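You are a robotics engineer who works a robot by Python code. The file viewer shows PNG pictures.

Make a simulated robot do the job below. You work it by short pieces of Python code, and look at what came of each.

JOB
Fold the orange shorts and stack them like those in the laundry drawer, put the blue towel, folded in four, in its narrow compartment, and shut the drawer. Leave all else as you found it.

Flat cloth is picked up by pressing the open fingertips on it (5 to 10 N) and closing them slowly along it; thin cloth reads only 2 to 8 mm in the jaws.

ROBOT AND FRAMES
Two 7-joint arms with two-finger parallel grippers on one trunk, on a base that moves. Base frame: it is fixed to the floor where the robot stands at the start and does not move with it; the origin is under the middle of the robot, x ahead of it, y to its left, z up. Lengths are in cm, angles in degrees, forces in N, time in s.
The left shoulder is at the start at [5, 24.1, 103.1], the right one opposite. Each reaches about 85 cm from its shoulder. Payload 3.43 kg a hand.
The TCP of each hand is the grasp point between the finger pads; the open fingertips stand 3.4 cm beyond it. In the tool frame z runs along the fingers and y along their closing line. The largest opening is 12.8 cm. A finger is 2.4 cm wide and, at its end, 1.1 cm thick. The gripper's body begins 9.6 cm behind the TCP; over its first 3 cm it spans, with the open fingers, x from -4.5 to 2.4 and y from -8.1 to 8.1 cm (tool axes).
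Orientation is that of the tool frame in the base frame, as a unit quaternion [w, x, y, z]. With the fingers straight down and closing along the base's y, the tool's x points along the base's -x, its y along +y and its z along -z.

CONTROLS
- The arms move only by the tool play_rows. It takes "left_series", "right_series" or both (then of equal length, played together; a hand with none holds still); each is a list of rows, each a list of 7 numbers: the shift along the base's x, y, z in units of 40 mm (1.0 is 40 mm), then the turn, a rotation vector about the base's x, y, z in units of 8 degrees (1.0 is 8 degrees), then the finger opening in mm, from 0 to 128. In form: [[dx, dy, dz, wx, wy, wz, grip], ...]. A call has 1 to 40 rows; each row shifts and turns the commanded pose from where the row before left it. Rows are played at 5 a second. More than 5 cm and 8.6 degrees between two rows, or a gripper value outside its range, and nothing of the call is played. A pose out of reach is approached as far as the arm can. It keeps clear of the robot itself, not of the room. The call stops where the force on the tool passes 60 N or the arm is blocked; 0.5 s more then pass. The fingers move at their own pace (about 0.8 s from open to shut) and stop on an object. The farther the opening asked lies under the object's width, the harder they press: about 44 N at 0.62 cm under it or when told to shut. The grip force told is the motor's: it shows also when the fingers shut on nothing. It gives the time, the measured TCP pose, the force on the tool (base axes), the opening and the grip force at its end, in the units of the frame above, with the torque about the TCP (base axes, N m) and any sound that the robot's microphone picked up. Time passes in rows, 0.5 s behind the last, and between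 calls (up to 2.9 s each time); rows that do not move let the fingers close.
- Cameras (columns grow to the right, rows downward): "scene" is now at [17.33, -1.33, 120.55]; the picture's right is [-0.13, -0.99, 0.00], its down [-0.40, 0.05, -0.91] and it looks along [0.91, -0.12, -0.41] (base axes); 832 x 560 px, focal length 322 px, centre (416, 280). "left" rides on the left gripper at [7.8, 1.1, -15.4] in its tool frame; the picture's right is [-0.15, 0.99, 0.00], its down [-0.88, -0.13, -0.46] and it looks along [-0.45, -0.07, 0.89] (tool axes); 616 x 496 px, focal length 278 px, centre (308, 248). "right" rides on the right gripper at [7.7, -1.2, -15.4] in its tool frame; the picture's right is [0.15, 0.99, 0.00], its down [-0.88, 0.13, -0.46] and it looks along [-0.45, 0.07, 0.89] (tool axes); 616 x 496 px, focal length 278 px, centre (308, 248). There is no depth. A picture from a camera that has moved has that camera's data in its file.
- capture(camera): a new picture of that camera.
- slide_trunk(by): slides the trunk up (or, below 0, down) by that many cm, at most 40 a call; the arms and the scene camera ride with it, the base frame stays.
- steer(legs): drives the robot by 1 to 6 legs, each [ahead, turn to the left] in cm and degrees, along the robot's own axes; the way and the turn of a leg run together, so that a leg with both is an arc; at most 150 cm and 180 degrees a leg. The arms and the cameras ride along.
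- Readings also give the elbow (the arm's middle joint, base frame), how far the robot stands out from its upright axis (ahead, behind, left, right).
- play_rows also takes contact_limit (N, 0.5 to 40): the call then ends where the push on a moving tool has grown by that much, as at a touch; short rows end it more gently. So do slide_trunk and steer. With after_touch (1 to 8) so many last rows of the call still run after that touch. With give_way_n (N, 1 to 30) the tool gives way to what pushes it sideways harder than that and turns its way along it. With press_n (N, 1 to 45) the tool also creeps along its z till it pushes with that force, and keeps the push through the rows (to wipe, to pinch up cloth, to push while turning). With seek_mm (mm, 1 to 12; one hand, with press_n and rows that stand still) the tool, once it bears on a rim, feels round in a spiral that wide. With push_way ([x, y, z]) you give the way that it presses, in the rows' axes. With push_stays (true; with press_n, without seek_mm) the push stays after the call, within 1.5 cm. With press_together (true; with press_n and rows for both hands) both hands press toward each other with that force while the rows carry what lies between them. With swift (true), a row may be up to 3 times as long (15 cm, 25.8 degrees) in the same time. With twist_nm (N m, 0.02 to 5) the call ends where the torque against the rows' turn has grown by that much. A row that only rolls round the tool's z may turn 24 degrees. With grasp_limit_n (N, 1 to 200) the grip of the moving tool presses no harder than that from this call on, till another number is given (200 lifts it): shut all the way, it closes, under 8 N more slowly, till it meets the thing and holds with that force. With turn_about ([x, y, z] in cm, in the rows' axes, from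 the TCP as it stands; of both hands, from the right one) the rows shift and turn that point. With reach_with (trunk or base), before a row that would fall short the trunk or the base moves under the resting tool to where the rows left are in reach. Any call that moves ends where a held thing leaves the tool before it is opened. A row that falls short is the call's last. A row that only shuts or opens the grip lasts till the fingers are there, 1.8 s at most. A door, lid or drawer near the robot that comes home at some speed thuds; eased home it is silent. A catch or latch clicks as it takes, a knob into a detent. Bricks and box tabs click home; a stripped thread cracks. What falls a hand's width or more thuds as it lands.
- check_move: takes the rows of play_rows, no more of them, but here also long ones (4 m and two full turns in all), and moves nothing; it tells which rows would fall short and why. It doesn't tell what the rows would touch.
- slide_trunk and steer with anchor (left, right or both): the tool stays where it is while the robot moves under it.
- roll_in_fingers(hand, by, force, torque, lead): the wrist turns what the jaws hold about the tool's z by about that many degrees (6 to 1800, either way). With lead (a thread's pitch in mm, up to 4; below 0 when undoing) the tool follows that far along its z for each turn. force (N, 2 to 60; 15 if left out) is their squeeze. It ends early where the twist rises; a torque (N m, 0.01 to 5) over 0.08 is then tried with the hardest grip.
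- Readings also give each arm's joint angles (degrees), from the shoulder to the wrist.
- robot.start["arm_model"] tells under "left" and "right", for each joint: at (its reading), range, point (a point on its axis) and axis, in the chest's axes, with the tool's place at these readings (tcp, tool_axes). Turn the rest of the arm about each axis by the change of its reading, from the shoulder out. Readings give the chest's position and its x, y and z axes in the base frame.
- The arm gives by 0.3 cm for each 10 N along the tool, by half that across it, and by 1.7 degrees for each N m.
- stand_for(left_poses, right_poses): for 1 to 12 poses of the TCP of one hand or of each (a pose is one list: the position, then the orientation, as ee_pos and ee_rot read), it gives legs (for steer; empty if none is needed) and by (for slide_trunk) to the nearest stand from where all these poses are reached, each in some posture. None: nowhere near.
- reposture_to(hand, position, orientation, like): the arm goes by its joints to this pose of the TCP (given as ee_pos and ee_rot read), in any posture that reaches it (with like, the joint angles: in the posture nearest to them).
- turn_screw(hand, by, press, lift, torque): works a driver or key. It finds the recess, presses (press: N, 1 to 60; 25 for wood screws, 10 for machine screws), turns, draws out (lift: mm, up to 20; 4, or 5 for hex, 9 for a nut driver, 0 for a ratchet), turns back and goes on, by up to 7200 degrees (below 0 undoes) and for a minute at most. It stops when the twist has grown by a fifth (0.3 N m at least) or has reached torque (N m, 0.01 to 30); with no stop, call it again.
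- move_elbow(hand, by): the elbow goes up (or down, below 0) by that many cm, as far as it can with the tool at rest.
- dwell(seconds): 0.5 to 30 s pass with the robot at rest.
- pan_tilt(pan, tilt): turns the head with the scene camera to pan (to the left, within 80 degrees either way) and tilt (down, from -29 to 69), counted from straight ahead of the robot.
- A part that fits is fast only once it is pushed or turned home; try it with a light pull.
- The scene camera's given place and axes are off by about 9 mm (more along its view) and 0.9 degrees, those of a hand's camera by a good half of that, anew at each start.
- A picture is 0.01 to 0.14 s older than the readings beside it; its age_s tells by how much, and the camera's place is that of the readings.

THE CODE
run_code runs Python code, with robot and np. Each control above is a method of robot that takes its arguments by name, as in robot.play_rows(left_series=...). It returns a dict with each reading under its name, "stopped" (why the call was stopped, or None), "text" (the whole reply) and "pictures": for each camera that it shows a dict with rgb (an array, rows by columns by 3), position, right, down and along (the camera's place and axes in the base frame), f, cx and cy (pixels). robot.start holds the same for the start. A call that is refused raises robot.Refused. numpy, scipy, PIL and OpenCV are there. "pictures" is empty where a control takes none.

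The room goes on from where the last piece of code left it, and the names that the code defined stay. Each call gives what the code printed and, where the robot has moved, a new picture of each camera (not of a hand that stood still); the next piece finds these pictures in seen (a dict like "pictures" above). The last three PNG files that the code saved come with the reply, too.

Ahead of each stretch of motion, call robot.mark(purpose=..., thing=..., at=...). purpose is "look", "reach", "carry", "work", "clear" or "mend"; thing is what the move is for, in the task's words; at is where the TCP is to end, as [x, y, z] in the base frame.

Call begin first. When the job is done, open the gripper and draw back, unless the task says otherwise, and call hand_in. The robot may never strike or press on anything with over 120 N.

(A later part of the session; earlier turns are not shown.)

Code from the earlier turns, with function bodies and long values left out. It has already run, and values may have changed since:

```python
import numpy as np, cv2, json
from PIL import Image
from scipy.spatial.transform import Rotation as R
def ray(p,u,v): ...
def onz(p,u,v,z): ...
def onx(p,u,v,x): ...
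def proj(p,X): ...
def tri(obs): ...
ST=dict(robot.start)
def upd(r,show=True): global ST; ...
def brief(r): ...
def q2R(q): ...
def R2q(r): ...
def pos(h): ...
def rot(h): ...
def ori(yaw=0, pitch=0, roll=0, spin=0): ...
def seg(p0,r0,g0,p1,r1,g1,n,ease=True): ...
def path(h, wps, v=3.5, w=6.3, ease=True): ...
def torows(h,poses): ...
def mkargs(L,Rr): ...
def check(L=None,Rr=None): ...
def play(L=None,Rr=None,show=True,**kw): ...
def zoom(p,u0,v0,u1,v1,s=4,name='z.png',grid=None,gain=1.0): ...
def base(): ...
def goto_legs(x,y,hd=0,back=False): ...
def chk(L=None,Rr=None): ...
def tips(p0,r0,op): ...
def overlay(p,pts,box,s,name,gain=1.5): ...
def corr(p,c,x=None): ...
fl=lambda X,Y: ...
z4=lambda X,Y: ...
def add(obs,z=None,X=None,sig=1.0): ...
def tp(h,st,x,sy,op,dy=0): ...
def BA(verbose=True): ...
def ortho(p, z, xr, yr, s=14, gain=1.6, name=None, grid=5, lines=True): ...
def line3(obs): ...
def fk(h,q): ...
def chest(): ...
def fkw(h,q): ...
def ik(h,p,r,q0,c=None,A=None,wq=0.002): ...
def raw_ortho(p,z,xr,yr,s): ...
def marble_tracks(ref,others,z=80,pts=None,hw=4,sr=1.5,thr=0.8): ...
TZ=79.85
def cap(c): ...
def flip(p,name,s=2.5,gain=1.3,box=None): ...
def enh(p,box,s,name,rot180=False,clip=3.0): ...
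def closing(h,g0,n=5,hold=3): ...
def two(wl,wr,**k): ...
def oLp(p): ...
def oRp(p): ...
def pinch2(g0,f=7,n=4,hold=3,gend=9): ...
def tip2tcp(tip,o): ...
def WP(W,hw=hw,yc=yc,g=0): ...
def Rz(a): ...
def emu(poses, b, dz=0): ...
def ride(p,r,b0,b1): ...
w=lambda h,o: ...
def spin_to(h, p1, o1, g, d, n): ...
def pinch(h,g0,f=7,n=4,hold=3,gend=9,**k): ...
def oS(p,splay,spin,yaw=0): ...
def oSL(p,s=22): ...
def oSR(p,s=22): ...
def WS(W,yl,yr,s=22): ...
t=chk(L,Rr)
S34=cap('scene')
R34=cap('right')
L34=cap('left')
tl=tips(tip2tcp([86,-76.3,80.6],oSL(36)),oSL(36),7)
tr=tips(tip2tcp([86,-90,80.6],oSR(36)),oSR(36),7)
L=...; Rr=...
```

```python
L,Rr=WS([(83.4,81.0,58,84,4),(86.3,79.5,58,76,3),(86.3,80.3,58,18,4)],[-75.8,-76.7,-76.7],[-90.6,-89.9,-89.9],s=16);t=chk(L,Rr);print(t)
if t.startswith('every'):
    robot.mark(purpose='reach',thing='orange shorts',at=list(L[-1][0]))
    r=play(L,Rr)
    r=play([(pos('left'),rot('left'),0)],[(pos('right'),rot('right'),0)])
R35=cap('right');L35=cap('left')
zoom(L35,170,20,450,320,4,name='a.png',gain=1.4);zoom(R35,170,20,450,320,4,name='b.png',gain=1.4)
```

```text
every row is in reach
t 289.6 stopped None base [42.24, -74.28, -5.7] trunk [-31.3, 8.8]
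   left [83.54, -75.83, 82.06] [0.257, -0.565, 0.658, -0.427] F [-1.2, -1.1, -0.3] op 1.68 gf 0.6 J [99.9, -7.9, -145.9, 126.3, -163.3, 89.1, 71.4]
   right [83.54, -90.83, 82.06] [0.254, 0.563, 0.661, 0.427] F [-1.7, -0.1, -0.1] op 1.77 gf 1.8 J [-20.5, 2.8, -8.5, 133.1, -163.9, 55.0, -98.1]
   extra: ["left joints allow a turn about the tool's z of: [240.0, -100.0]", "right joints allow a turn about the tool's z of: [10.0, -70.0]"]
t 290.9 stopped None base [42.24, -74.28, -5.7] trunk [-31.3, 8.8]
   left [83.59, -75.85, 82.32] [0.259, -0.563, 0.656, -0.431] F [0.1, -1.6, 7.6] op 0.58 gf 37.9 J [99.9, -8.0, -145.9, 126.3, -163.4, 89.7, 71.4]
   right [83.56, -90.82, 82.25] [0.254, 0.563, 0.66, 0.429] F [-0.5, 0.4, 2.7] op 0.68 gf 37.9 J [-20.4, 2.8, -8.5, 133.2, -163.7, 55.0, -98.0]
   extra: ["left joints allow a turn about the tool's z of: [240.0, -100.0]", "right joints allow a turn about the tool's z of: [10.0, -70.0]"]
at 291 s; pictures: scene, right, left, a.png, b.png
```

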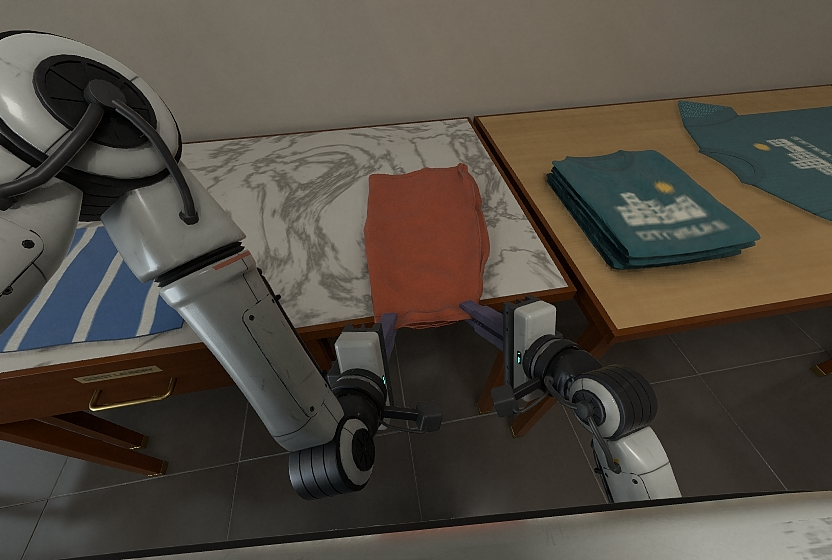

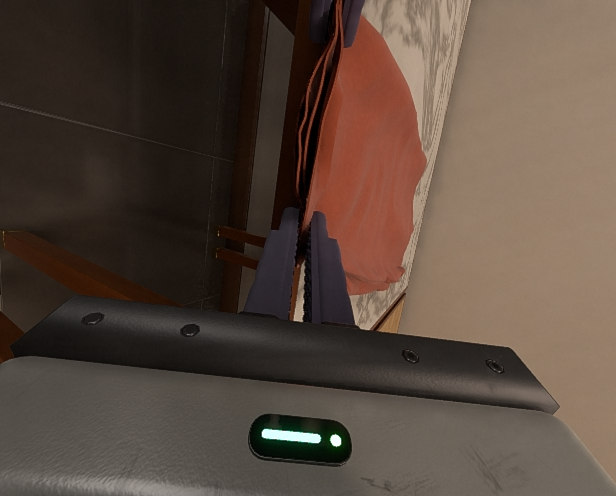

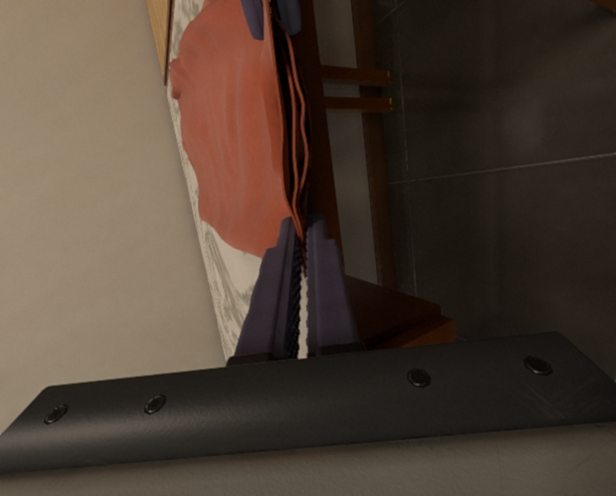

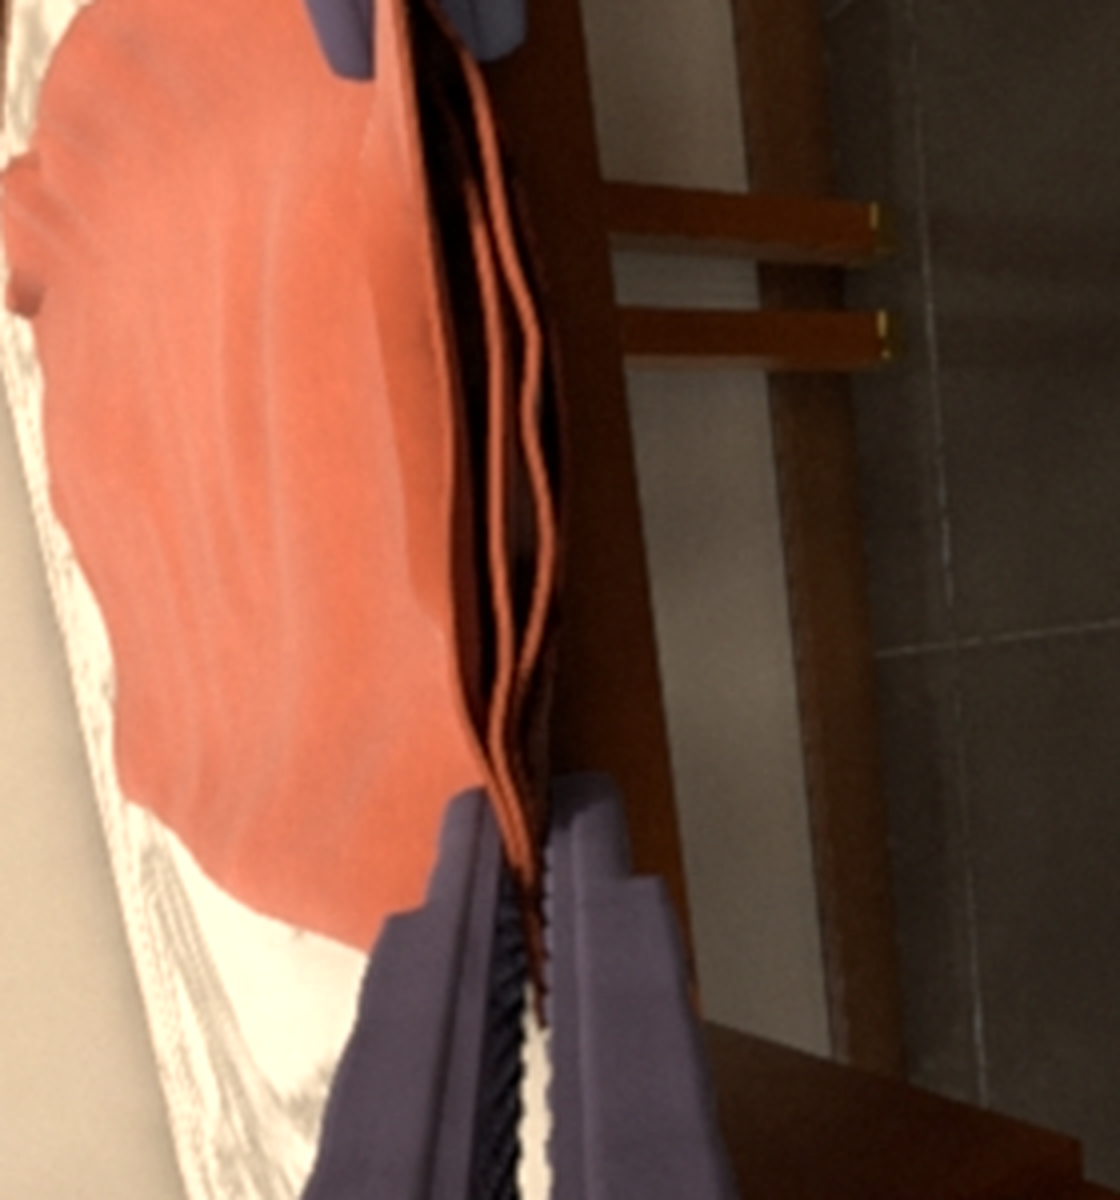

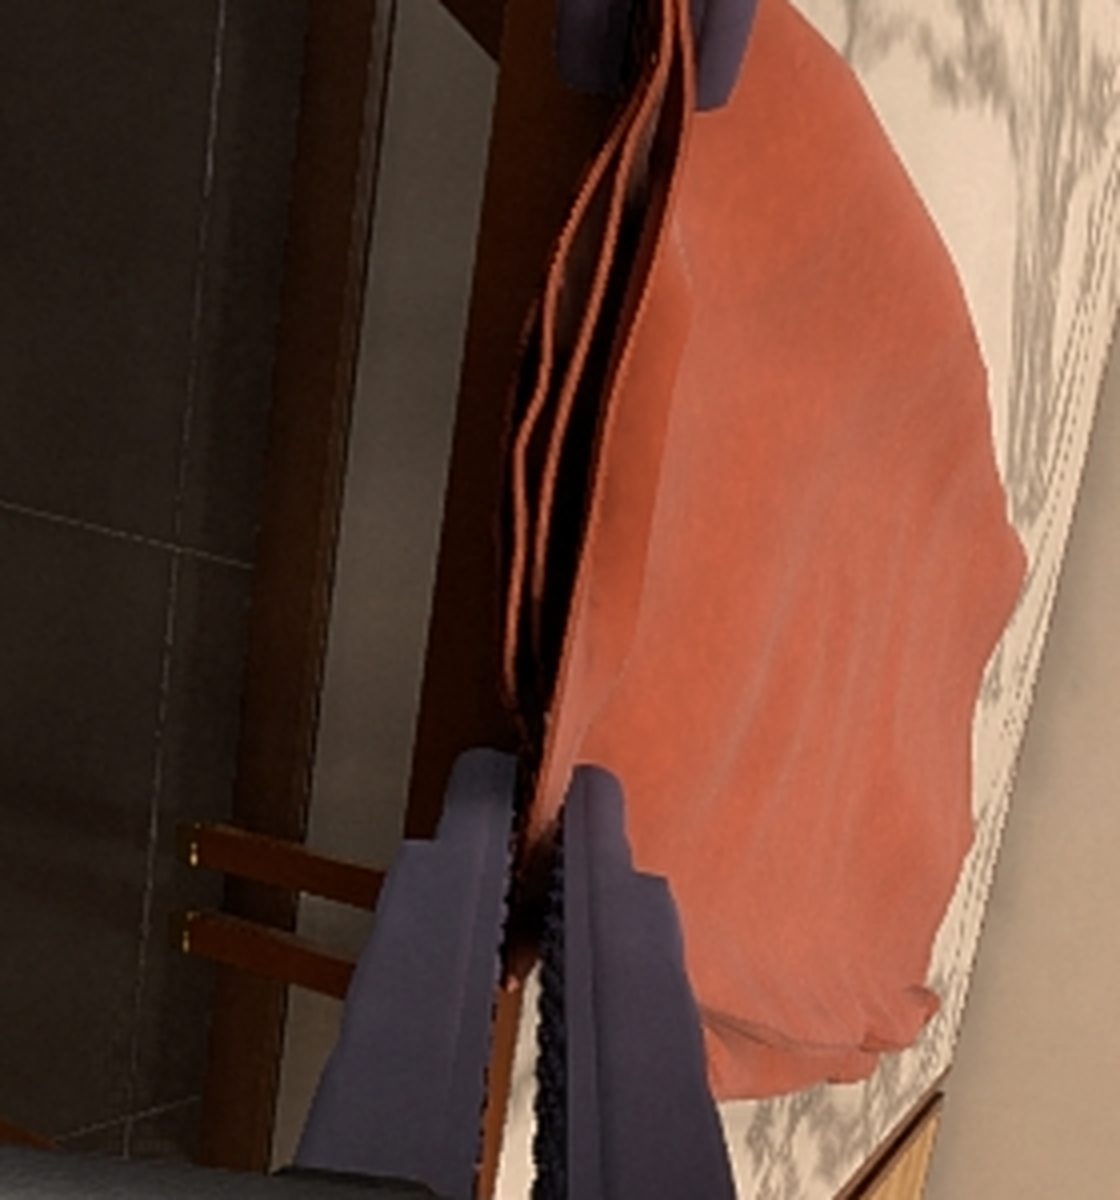

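```python
yl,yr=-76.6,-90.0
for W in ([(86.5,86,42,0,4),(86,96,24,0,5),(83,108,16,0,5)],[(87,88,35,0,5),(87,98,15,0,5),(82,110,10,0,5)]):
    L,Rr=WS(W,yl,yr,s=16);print([l[:160] for l in chk(L,Rr).split('\n')])
    L,Rr=WS(W+[(82.5,103,5,0,3),(93,100,5,0,4),(102,92,8,0,4),(105.5,84,10,0,4),(110,84,16,30,3)],yl,yr,s=16);print(' full',[l[:160] for l in chk(L,Rr).split('\n')])
print(ST['right_elbow'],ST['left_elbow'])
```

```text
["right hand would fall short: row 1, 2, 3, 4, 5, 6, 7, 8, 9, 10, 11, 12, 13, 14 (row 1: the arm would meet the robot's body; short by 0.9 cm and 2.0 degrees; ano"]
 full ["right hand would fall short: row 1, 2, 3, 4, 5, 6, 7, 8, 9, 10, 11, 12, 13, 14, 15, 16, 17, 31, 32 (row 1: the arm would meet the robot's body; short by 0.9 cm "]
["right hand would fall short: row 1, 2, 3, 4, 5, 6, 7, 8, 9, 10, 11, 12, 13, 14, 15 (row 1: the arm would meet the robot's body; short by 1.1 cm and 3.0 degrees;"]
 full ["right hand would fall short: row 1, 2, 3, 4, 5, 6, 7, 8, 9, 10, 11, 12, 13, 14, 15, 30, 31, 32, 33 (row 1: the arm would meet the robot's body; short by 1.1 cm "]
[35.9, -99.0, 84.4] [79.4, -59.0, 117.7]
at 291 s; pictures: scene
```

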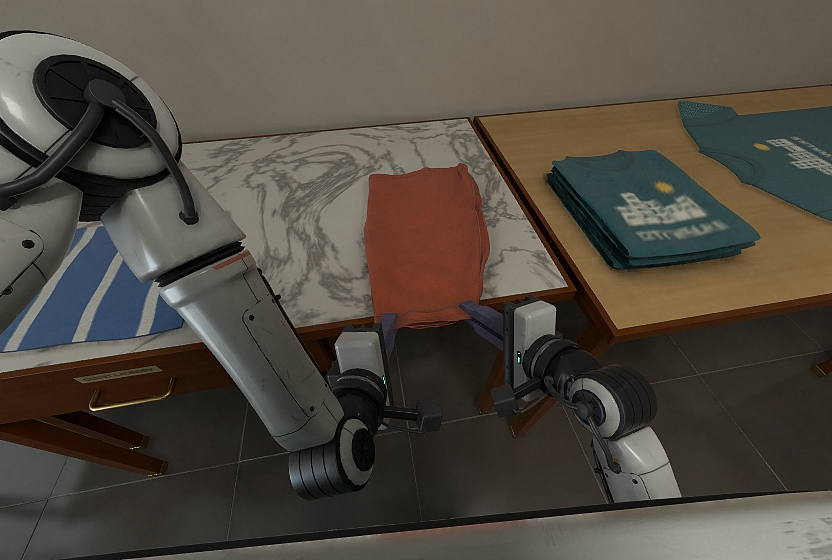

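```python
def selfmotion(h,p,r,q0,step=6,n=40,sgn=1):
    c,A=chest();pl=A.T@(np.array(p)-c);rl=R.from_matrix(A.T)*r
    def err(q):
        a,b,_=fk(h,q);return np.concatenate([a-pl,np.degrees((b*rl.inv()).as_rotvec())*.3])
    def jac(q):
        e=err(q);return np.array([(err(q+np.eye(7)[i]*.01)-e)/.01 for i in range(7)]).T
    q=np.array(q0,float);prev=None;out=[]
    for k in range(n):
        J=jac(q);v=np.linalg.svd(J)[2][-1]
        if prev is None: v=v*np.sign(v[0])*sgn
        elif v@prev<0: v=-v
        prev=v;q=q+v*step
        for _ in range(3): q=q-np.linalg.pinv(jac(q))@err(q)
        out.append(q.copy())
    return out
for q in selfmotion('right',pos('right'),rot('right'),ST['right_joint angles'],step=12,n=26):
    print(np.round(q),np.round(fkw('right',q)[2][3]))
```

```text
[ -19.   10.  -12.  133. -166.   53.  -89.] [  36. -103.   85.]
[ -17.   16.  -16.  133. -168.   52.  -81.] [  37. -106.   85.]
[ -15.   23.  -19.  133. -171.   50.  -72.] [  38. -109.   86.]
[ -13.   29.  -24.  133. -174.   49.  -63.] [  39. -112.   87.]
[ -10.   34.  -28.  133. -177.   49.  -55.] [  41. -115.   88.]
[  -6.   39.  -33.  133. -180.   49.  -47.] [  42. -117.   89.]
[  -1.   44.  -39.  133. -183.   49.  -39.] [  44. -119.   91.]
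[   4.   48.  -45.  133. -185.   49.  -32.] [  46. -121.   93.]
[  10.   51.  -52.  133. -188.   50.  -25.] [  47. -122.   94.]
[  16.   54.  -59.  133. -190.   51.  -19.] [  49. -123.   96.]
[  23.   56.  -67.  133. -192.   52.  -13.] [  50. -124.   97.]
[  30.   57.  -75.  133. -193.   52.   -8.] [  52. -125.   99.]
[  37.   58.  -83.  133. -194.   53.   -3.] [  53. -125.  100.]
[  45.   58.  -91.  133. -196.   54.    2.] [  55. -125.  101.]
[  52.   58.  -99.  133. -197.   56.    6.] [  56. -125.  103.]
[  59.   57. -107.  133. -198.   57.   11.] [  58. -125.  104.]
[  66.   56. -115.  133. -199.   58.   16.] [  59. -125.  106.]
[  73.   53. -123.  133. -200.   60.   21.] [  61. -124.  107.]
[  80.   50. -130.  133. -200.   61.   27.] [  63. -123.  109.]
[  86.   47. -137.  133. -201.   63.   33.] [  65. -122.  111.]
[  91.   42. -144.  133. -201.   66.   39.] [  67. -121.  113.]
[  96.   36. -150.  133. -201.   68.   46.] [  69. -119.  115.]
[ 100.   30. -156.  133. -201.   71.   53.] [  70. -116.  117.]
[ 103.   23. -160.  133. -200.   73.   61.] [  72. -113.  119.]
[ 105.   16. -165.  133. -199.   76.   69.] [  73. -109.  120.]
[ 107.    8. -169.  133. -198.   79.   76.] [  74. -106.  121.]
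at 291 s; pictures: none, as the robot has not moved
```

```python
def WS2(W,yl,yr):
    # W: x,z,pitch,splayL,splayR,grip,n
    f=lambda v,i: v[i] if isinstance(v,(list,tuple)) else v
    return two([(tip2tcp([w[0],f(yl,i),w[1]],oSL(w[2],w[3])),oSL(w[2],w[3]),w[5],w[6]) for i,w in enumerate(W)],[(tip2tcp([w[0],f(yr,i),w[1]],oSR(w[2],w[4])),oSR(w[2],w[4]),w[5],w[6]) for i,w in enumerate(W)],ease=False)
tests={'up':[(86.3,84,58,16,16,0,2)],'fwd':[(89,82,58,16,16,0,2)],'pitch':[(86.3,81,48,16,16,0,2)],'splay':[(86.3,81,58,16,24,0,2)],
 'splay+pitch':[(86.3,82,56,16,24,0,2),(86.3,86,42,20,26,0,3)],
 'long':[(86.3,82,56,16,24,0,2),(86.3,86,42,20,26,0,3),(86,96,24,22,24,0,5),(83,108,16,22,22,0,5)]}
for k,W in tests.items():
    L,Rr=WS2(W,yl,yr);print(k,[l[:230] for l in chk(L,Rr).split('\n')])
```

```text
up ["right hand would fall short: row 2 (row 2: the arm would meet the robot's body; short by 1.5 cm and 0.0 degrees; another posture of the arm reaches the last pose; with reach_with the robot looks for a place from which the rows are"]
fwd ["right hand would fall short: row 2 (row 2: the arm would meet the robot's body; short by 0.6 cm and 0.0 degrees; another posture of the arm reaches the last pose; with reach_with the robot looks for a place from which the rows are"]
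pitch ['right hand would fall short: row 2 (row 2: joint 5 at its end (1 is at the shoulder); short by 0.5 cm and 5.0 degrees; another posture of the arm reaches the last pose; with reach_with the robot looks for a place from which the ro']
splay ['every row is in reach']
splay+pitch ['every row is in reach']
long ['every row is in reach']
at 291 s; pictures: scene
```

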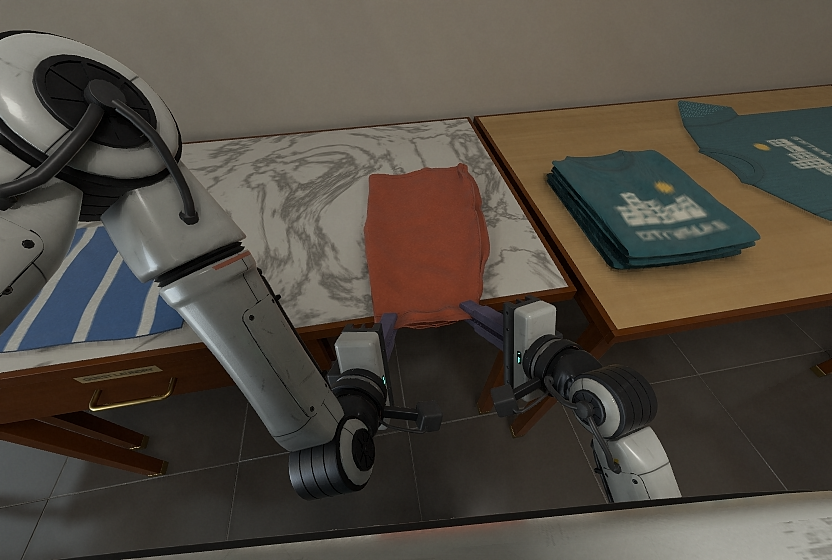

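```python
W1=[(86.3,82,56,16,22,0,2),(86.3,86,42,18,24,0,3),(86,96,24,19,22,0,5),(82.5,109,14,19,19,0,6)]
W2=[(82.5,103,8,19,19,0,3),(93,100,5,19,19,0,4),(102,92,8,19,19,0,4),(105.5,84,10,19,19,0,4),(110,84,18,19,19,30,3)]
L,Rr=WS2(W1+W2,yl,yr);t=chk(L,Rr);print(t[:500])
L,Rr=WS2(W1,yl,yr);t=chk(L,Rr);print(t[:300])
if t.startswith('every'):
    robot.mark(purpose='work',thing='orange shorts',at=list(L[-1][0]))
    r=play(L,Rr)
S36=cap('scene');R36=cap('right');L36=cap('left');zoom(S36,300,100,580,420,4,name='a.png',gain=1.8,grid=20)
```

```text
every row is in reach
every row is in reach
t 294.7 stopped None base [42.23, -74.28, -5.7] trunk [-31.3, 8.8]
   left [81.56, -75.48, 112.04] [-0.037, -0.678, 0.707, -0.198] F [-0.3, -3.9, -0.8] op 0.55 gf 36.5 J [140.6, 30.2, -108.2, 112.5, -56.3, 62.9, -11.0]
   right [81.61, -91.24, 112.09] [-0.03, 0.678, 0.707, 0.199] F [-0.3, 2.7, -1.9] op 0.66 gf 36.4 J [80.1, 34.3, -35.9, 113.2, -84.9, 115.3, -22.4]
   extra: ["left joints allow a turn about the tool's z of: [170.0, -220.0]", "right joints allow a turn about the tool's z of: [190.0, -150.0]"]
at 296 s; pictures: scene, right, left, a.png
```

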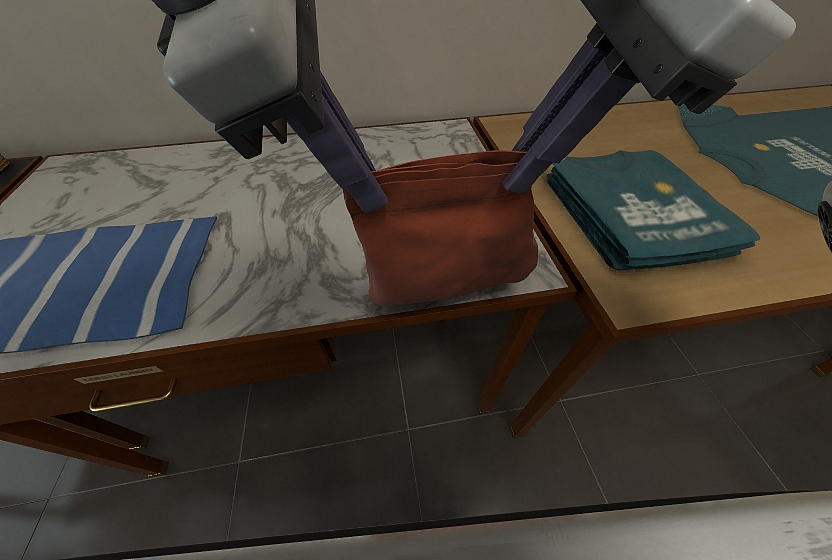

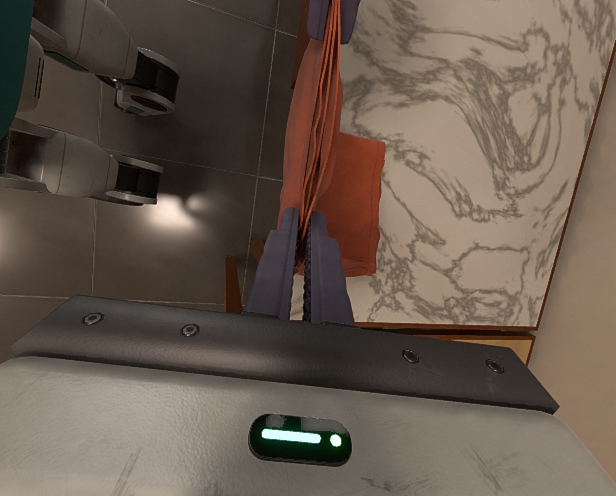

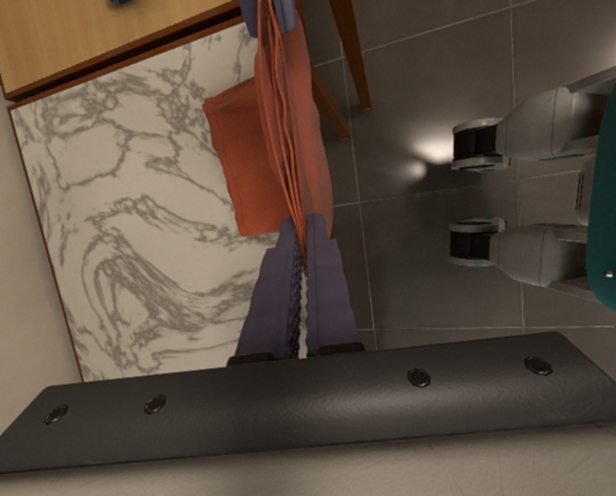

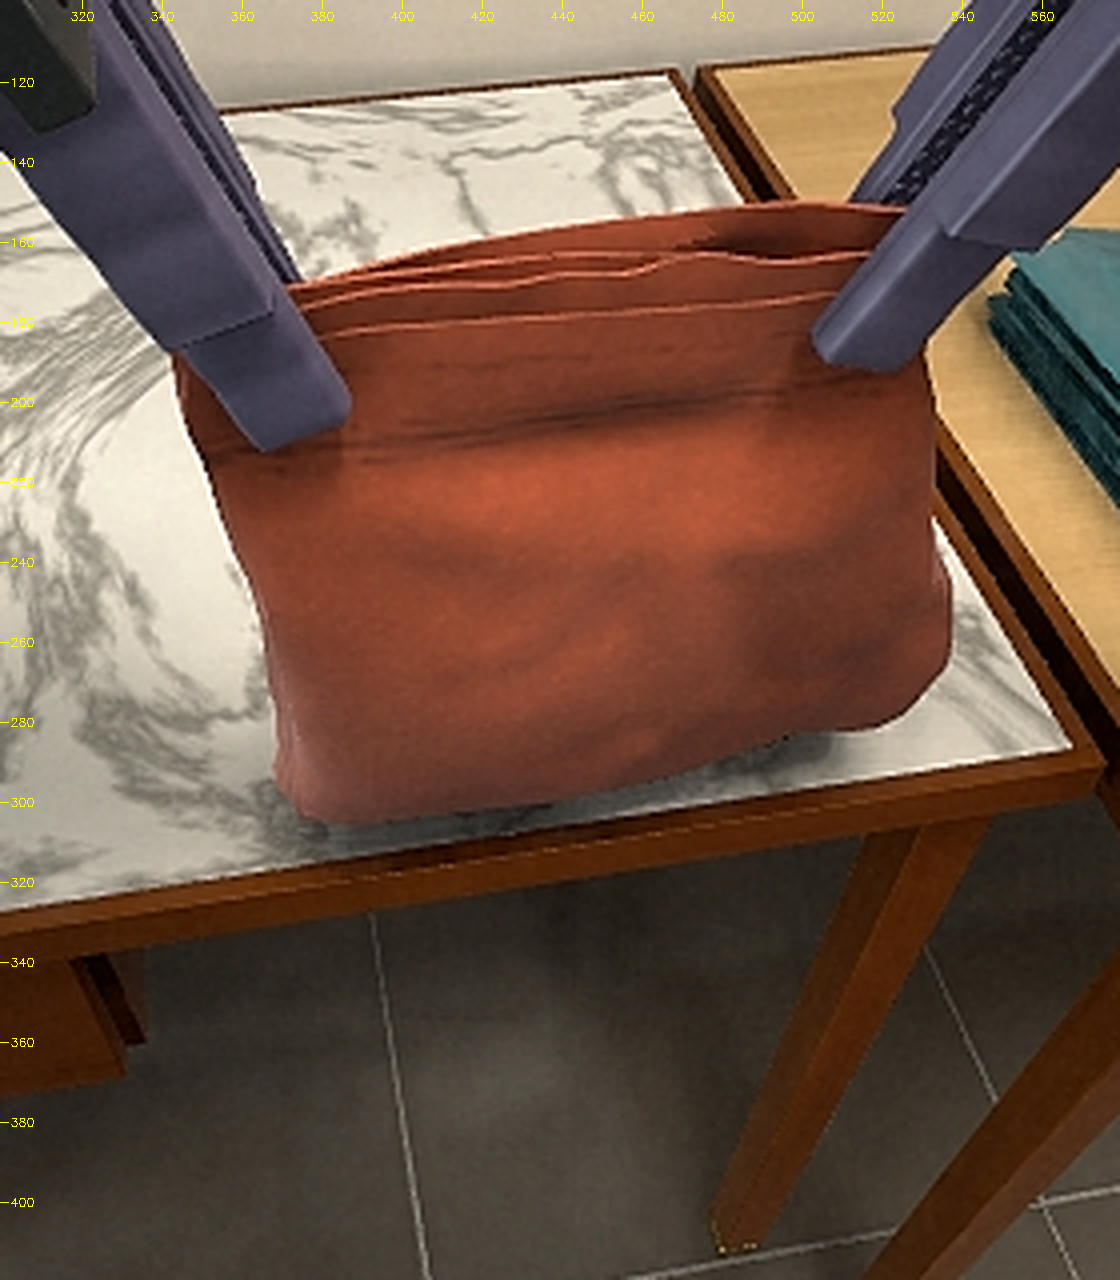

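```python
print('hem L',tri([(L36,241,235),(R36,385,142)]),'hem R',tri([(L36,205,100),(R36,374,274)]))
print(onz(L36,241,235,80.8),onz(R36,385,142,80.8),onz(L36,205,100,81),onz(R36,374,274,81))
a=ortho(L36,80.8,(80,120),(-110,-65),s=16,gain=1.5);b=ortho(R36,80.8,(80,120),(-110,-65),s=16,gain=1.5);Image.fromarray(np.hstack([a,b])).save('a.png')
```

```text
hem L (array([103.47, -74.95,  81.14]), [[-0.5, 0.1], [-0.5, -0.0]]) hem R (array([106.55, -99.88,  80.27]), [[-1.6, 0.1], [-1.4, -0.2]])
[103.55 -74.94  80.8 ] [103.76 -74.83  80.8 ] [105.76 -99.49  81.  ] [106.44 -99.74  81.  ]
at 296 s; pictures: a.png
```

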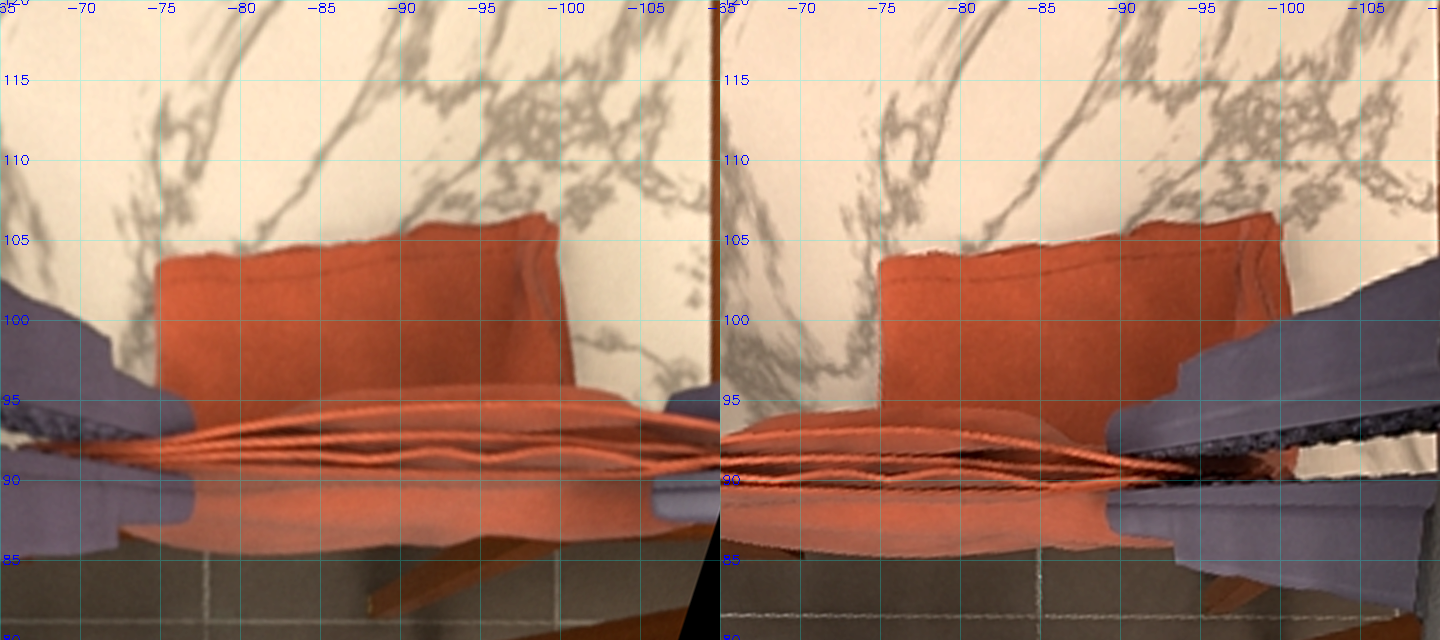

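```python
def pair(steps,sL=19,sR=19):
    # steps: (tipL,tipR,pitch,grip,n); the jaws stay in line with the two grips
    wl,wr=[],[]
    for a,b,p,g,n in steps:
        a=np.array(a,float);b=np.array(b,float);d=a-b
        Q=Rz(np.degrees(np.arctan2(-d[0],d[1])))*R.from_euler('x',np.degrees(np.arcsin(d[2]/np.linalg.norm(d))),degrees=True)
        ol=Q*oSL(p,sL);or_=Q*oSR(p,sR)
        wl.append((tip2tcp(a,ol),ol,g,n));wr.append((tip2tcp(b,or_),or_,g,n))
    return two(wl,wr,ease=False)
L,Rr=pair([([81.2,-76.4,108.6],[79.8,-89.5,110.4],12,0,4)]);t=chk(L,Rr);print(t[:300])
if t.startswith('every'): r=play(L,Rr)
S37=cap('scene');R37=cap('right');L37=cap('left')
a=ortho(L37,80.8,(80,120),(-110,-65),s=16,gain=1.5);b=ortho(R37,80.8,(80,120),(-110,-65),s=16,gain=1.5);Image.fromarray(np.hstack([a,b])).save('a.png')
```

```text
every row is in reach
t 296.8 stopped None base [42.24, -74.28, -5.7] trunk [-31.3, 8.8]
   left [80.72, -74.72, 111.44] [-0.101, -0.639, 0.727, -0.229] F [-0.3, -1.4, 0.1] op 0.55 gf 36.3 J [136.2, 38.3, -106.4, 116.6, -55.3, 58.5, -18.6]
   right [79.1, -89.97, 113.55] [0.008, 0.72, 0.68, 0.139] F [0.2, -0.2, -1.5] op 0.66 gf 36.4 J [94.1, 33.7, -48.8, 113.3, -77.9, 115.2, -9.5]
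   extra: ["left joints allow a turn about the tool's z of: [160.0, -230.0]", "right joints allow a turn about the tool's z of: [190.0, -160.0]"]
at 297 s; pictures: scene, right, left, a.png
```

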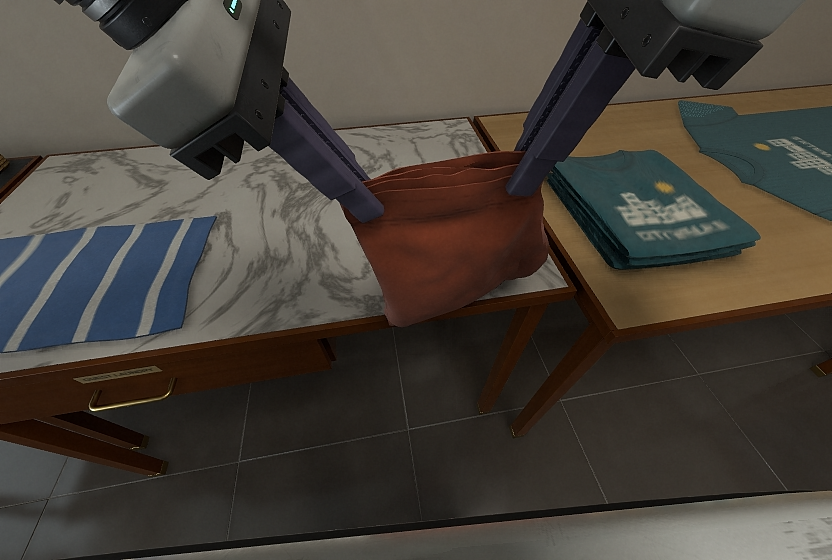

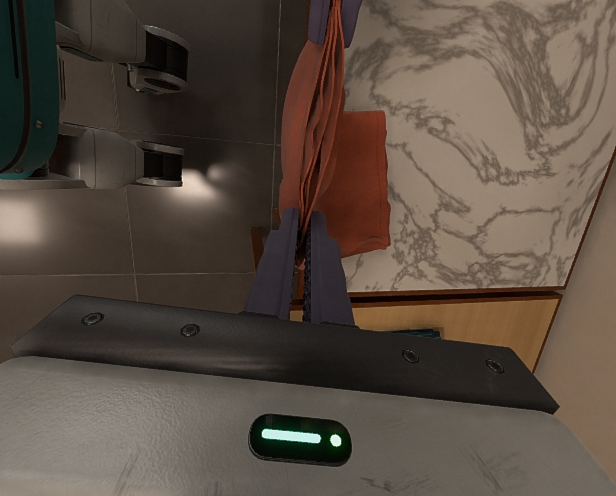

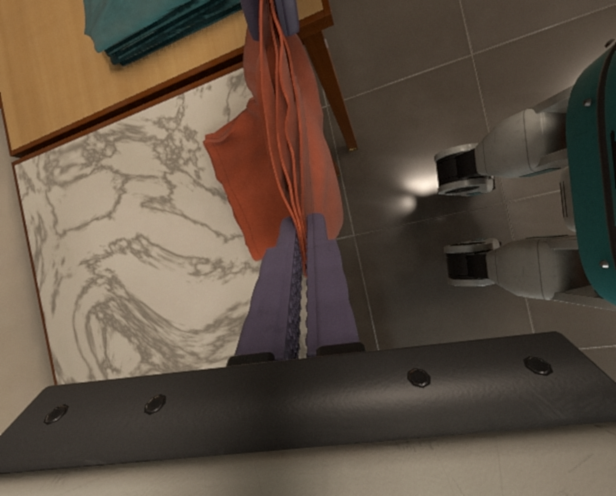

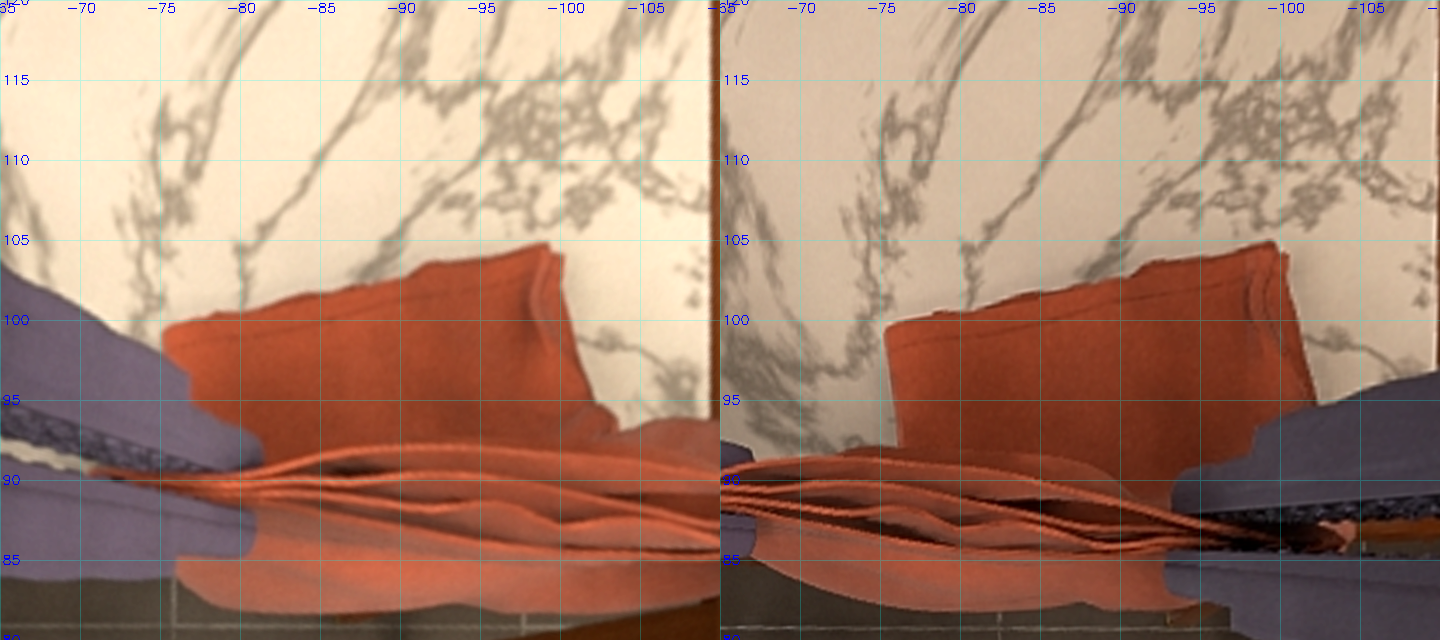

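```python
L,Rr=pair([([83.5,-74.6,109.3],[83.5,-87.9,108.2],12,0,6)]);t=chk(L,Rr);print(t[:300])
if t.startswith('every'): r=play(L,Rr)
S38=cap('scene');R38=cap('right');L38=cap('left')
a=ortho(L38,80.8,(80,120),(-110,-65),s=16,gain=1.5);b=ortho(R38,80.8,(80,120),(-110,-65),s=16,gain=1.5);Image.fromarray(np.hstack([a,b])).save('a.png')
```

```text
every row is in reach
t 299.6 stopped None base [42.23, -74.28, -5.7] trunk [-31.3, 8.8]
   left [82.85, -73.79, 112.43] [-0.016, -0.681, 0.714, -0.162] F [0.3, -2.6, -0.1] op 0.55 gf 36.6 J [140.1, 29.2, -108.6, 108.0, -54.7, 69.3, -15.3]
   right [82.85, -89.28, 111.36] [-0.069, 0.679, 0.697, 0.221] F [0.5, -0.8, -0.4] op 0.66 gf 35.8 J [88.5, 42.0, -51.7, 111.1, -77.9, 98.2, -24.7]
   extra: ["left joints allow a turn about the tool's z of: [170.0, -220.0]", "right joints allow a turn about the tool's z of: [200.0, -140.0]"]
at 300 s; pictures: scene, right, left, a.png
```

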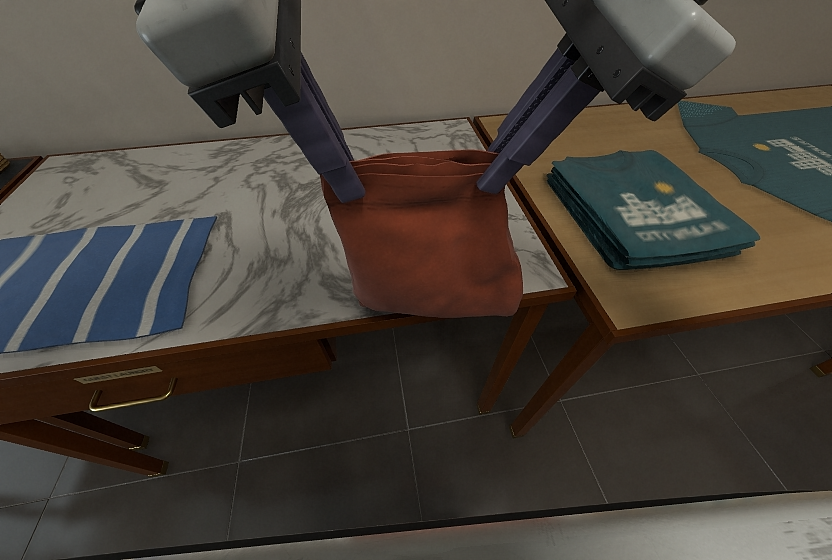

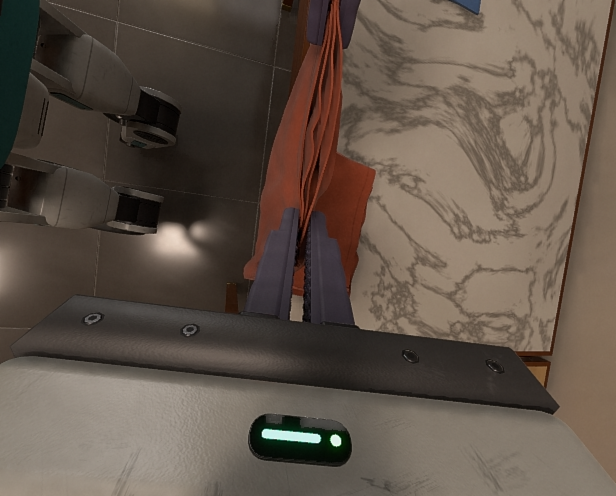

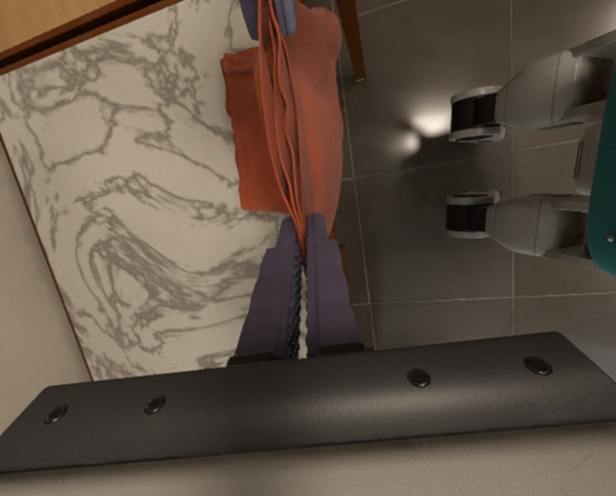

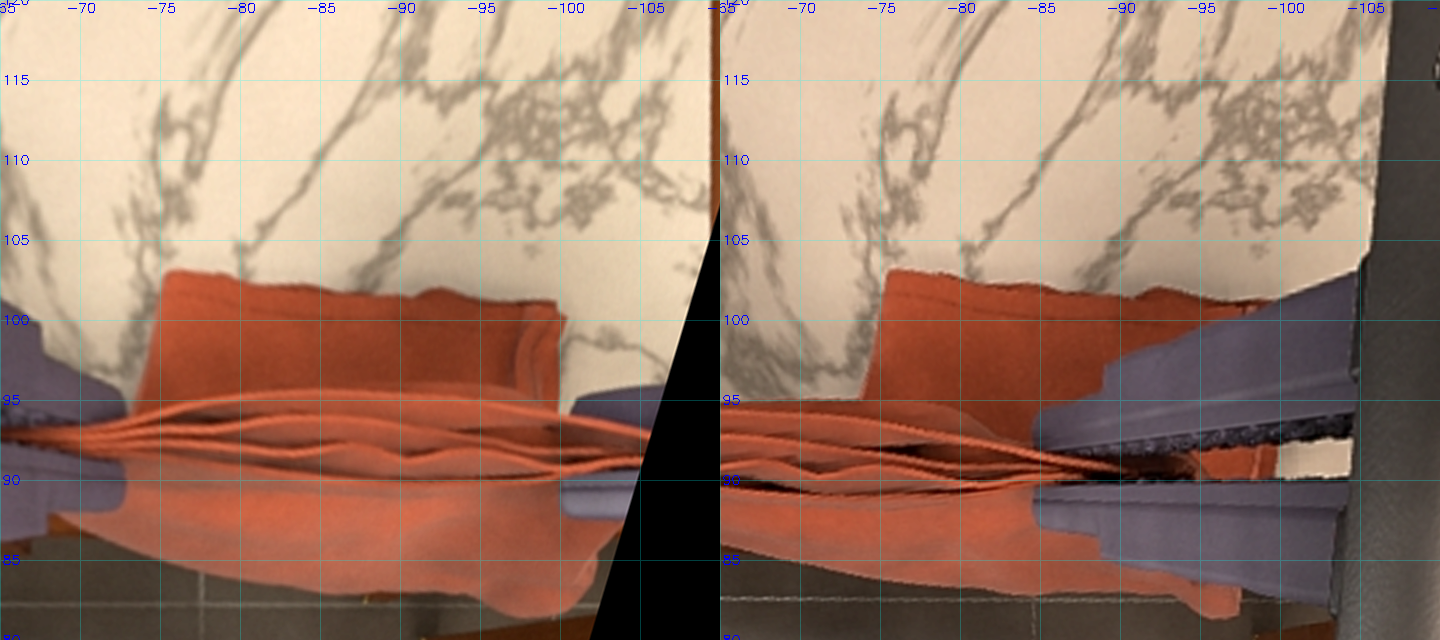

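```python
import inspect
print(pos('left'),pos('right'),base())
ps=cap('scene'); pl=cap('left'); pr=cap('right')
from PIL import Image
Image.fromarray(ps['rgb']).save('s.png');Image.fromarray(pl['rgb']).save('l.png');Image.fromarray(pr['rgb']).save('r.png')
```

```text
[ 82.85 -73.79 112.43] [ 82.85 -89.28 111.36] [ 42.23 -74.28  -5.7 ]
at 300 s; pictures: s.png, l.png, r.png
```

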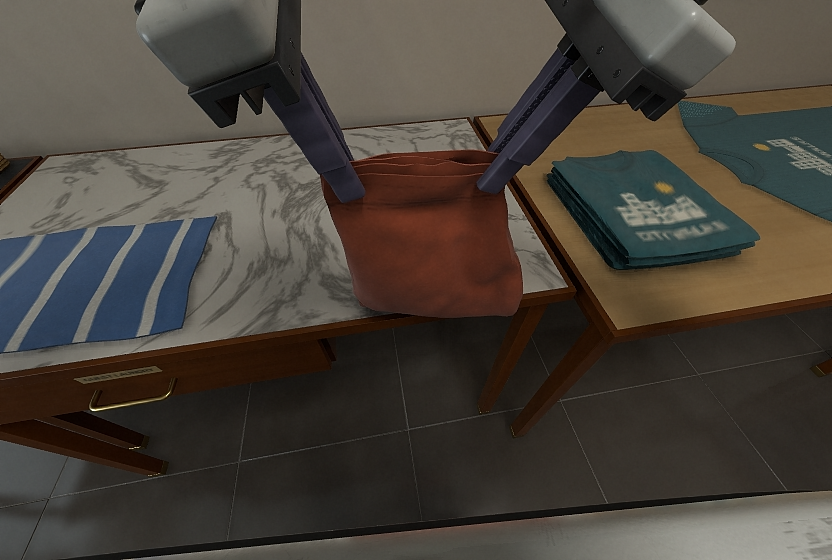

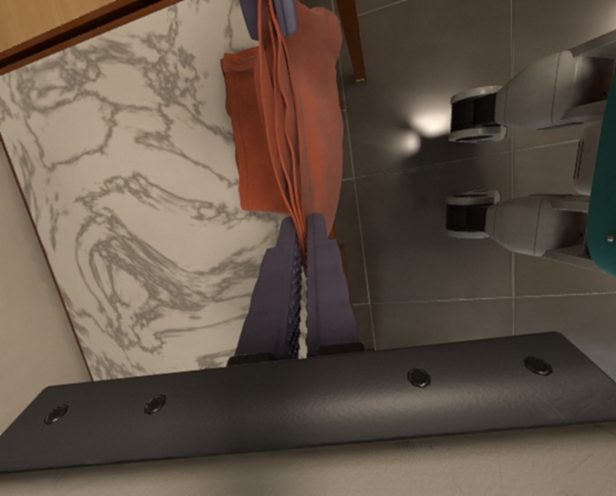

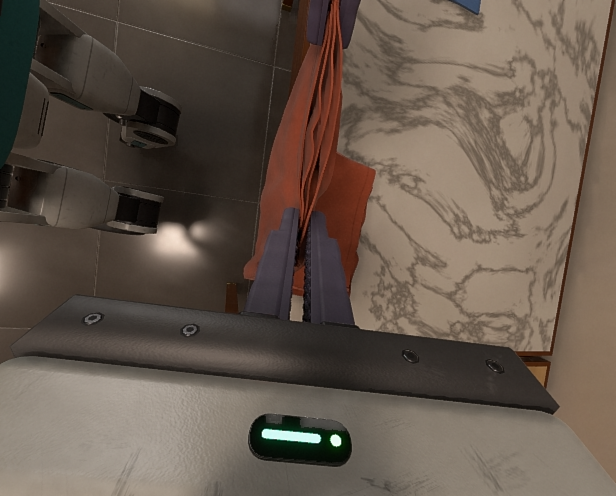

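```python
st=[((85.5,-74.3,105.2),(84.9,-87.6,104.9),11,0,3),
    ((90,-74.3,102),(89.0,-87.6,102),10,0,3),
    ((95.5,-74.7,98),(94.3,-88.0,98),9,0,3)]
L,Rr=pair(st);t=chk(L,Rr);print(t)
if t.startswith('every'):
    robot.mark(purpose='work',thing='orange shorts',at=[float(v) for v in L[-1][0]])
    play(L,Rr)
    ps=cap('scene'); pl=cap('left'); pr=cap('right')
    ortho(pl,80.5,(75,115),(-110,-65),s=16,name='ol.png');ortho(pr,80.5,(75,115),(-110,-65),s=16,name='or.png')
```

```text
every row is in reach
t 302.6 stopped None base [42.23, -74.28, -5.7] trunk [-31.3, 8.8]
   left [95.04, -73.54, 101.17] [-0.066, -0.657, 0.732, -0.168] F [0.1, -0.7, -0.9] op 0.55 gf 36.6 J [118.5, 27.5, -113.8, 90.1, -61.2, 60.6, -36.3]
   right [93.77, -89.03, 101.19] [-0.056, 0.718, 0.673, 0.172] F [-0.1, -0.2, -0.4] op 0.66 gf 35.9 J [82.7, 32.1, -62.8, 90.4, -92.5, 92.8, -35.6]
   extra: ["left joints allow a turn about the tool's z of: [140.0, -230.0]", "right joints allow a turn about the tool's z of: [210.0, -130.0]"]
at 304 s; pictures: scene, right, left, ol.png, or.png
```

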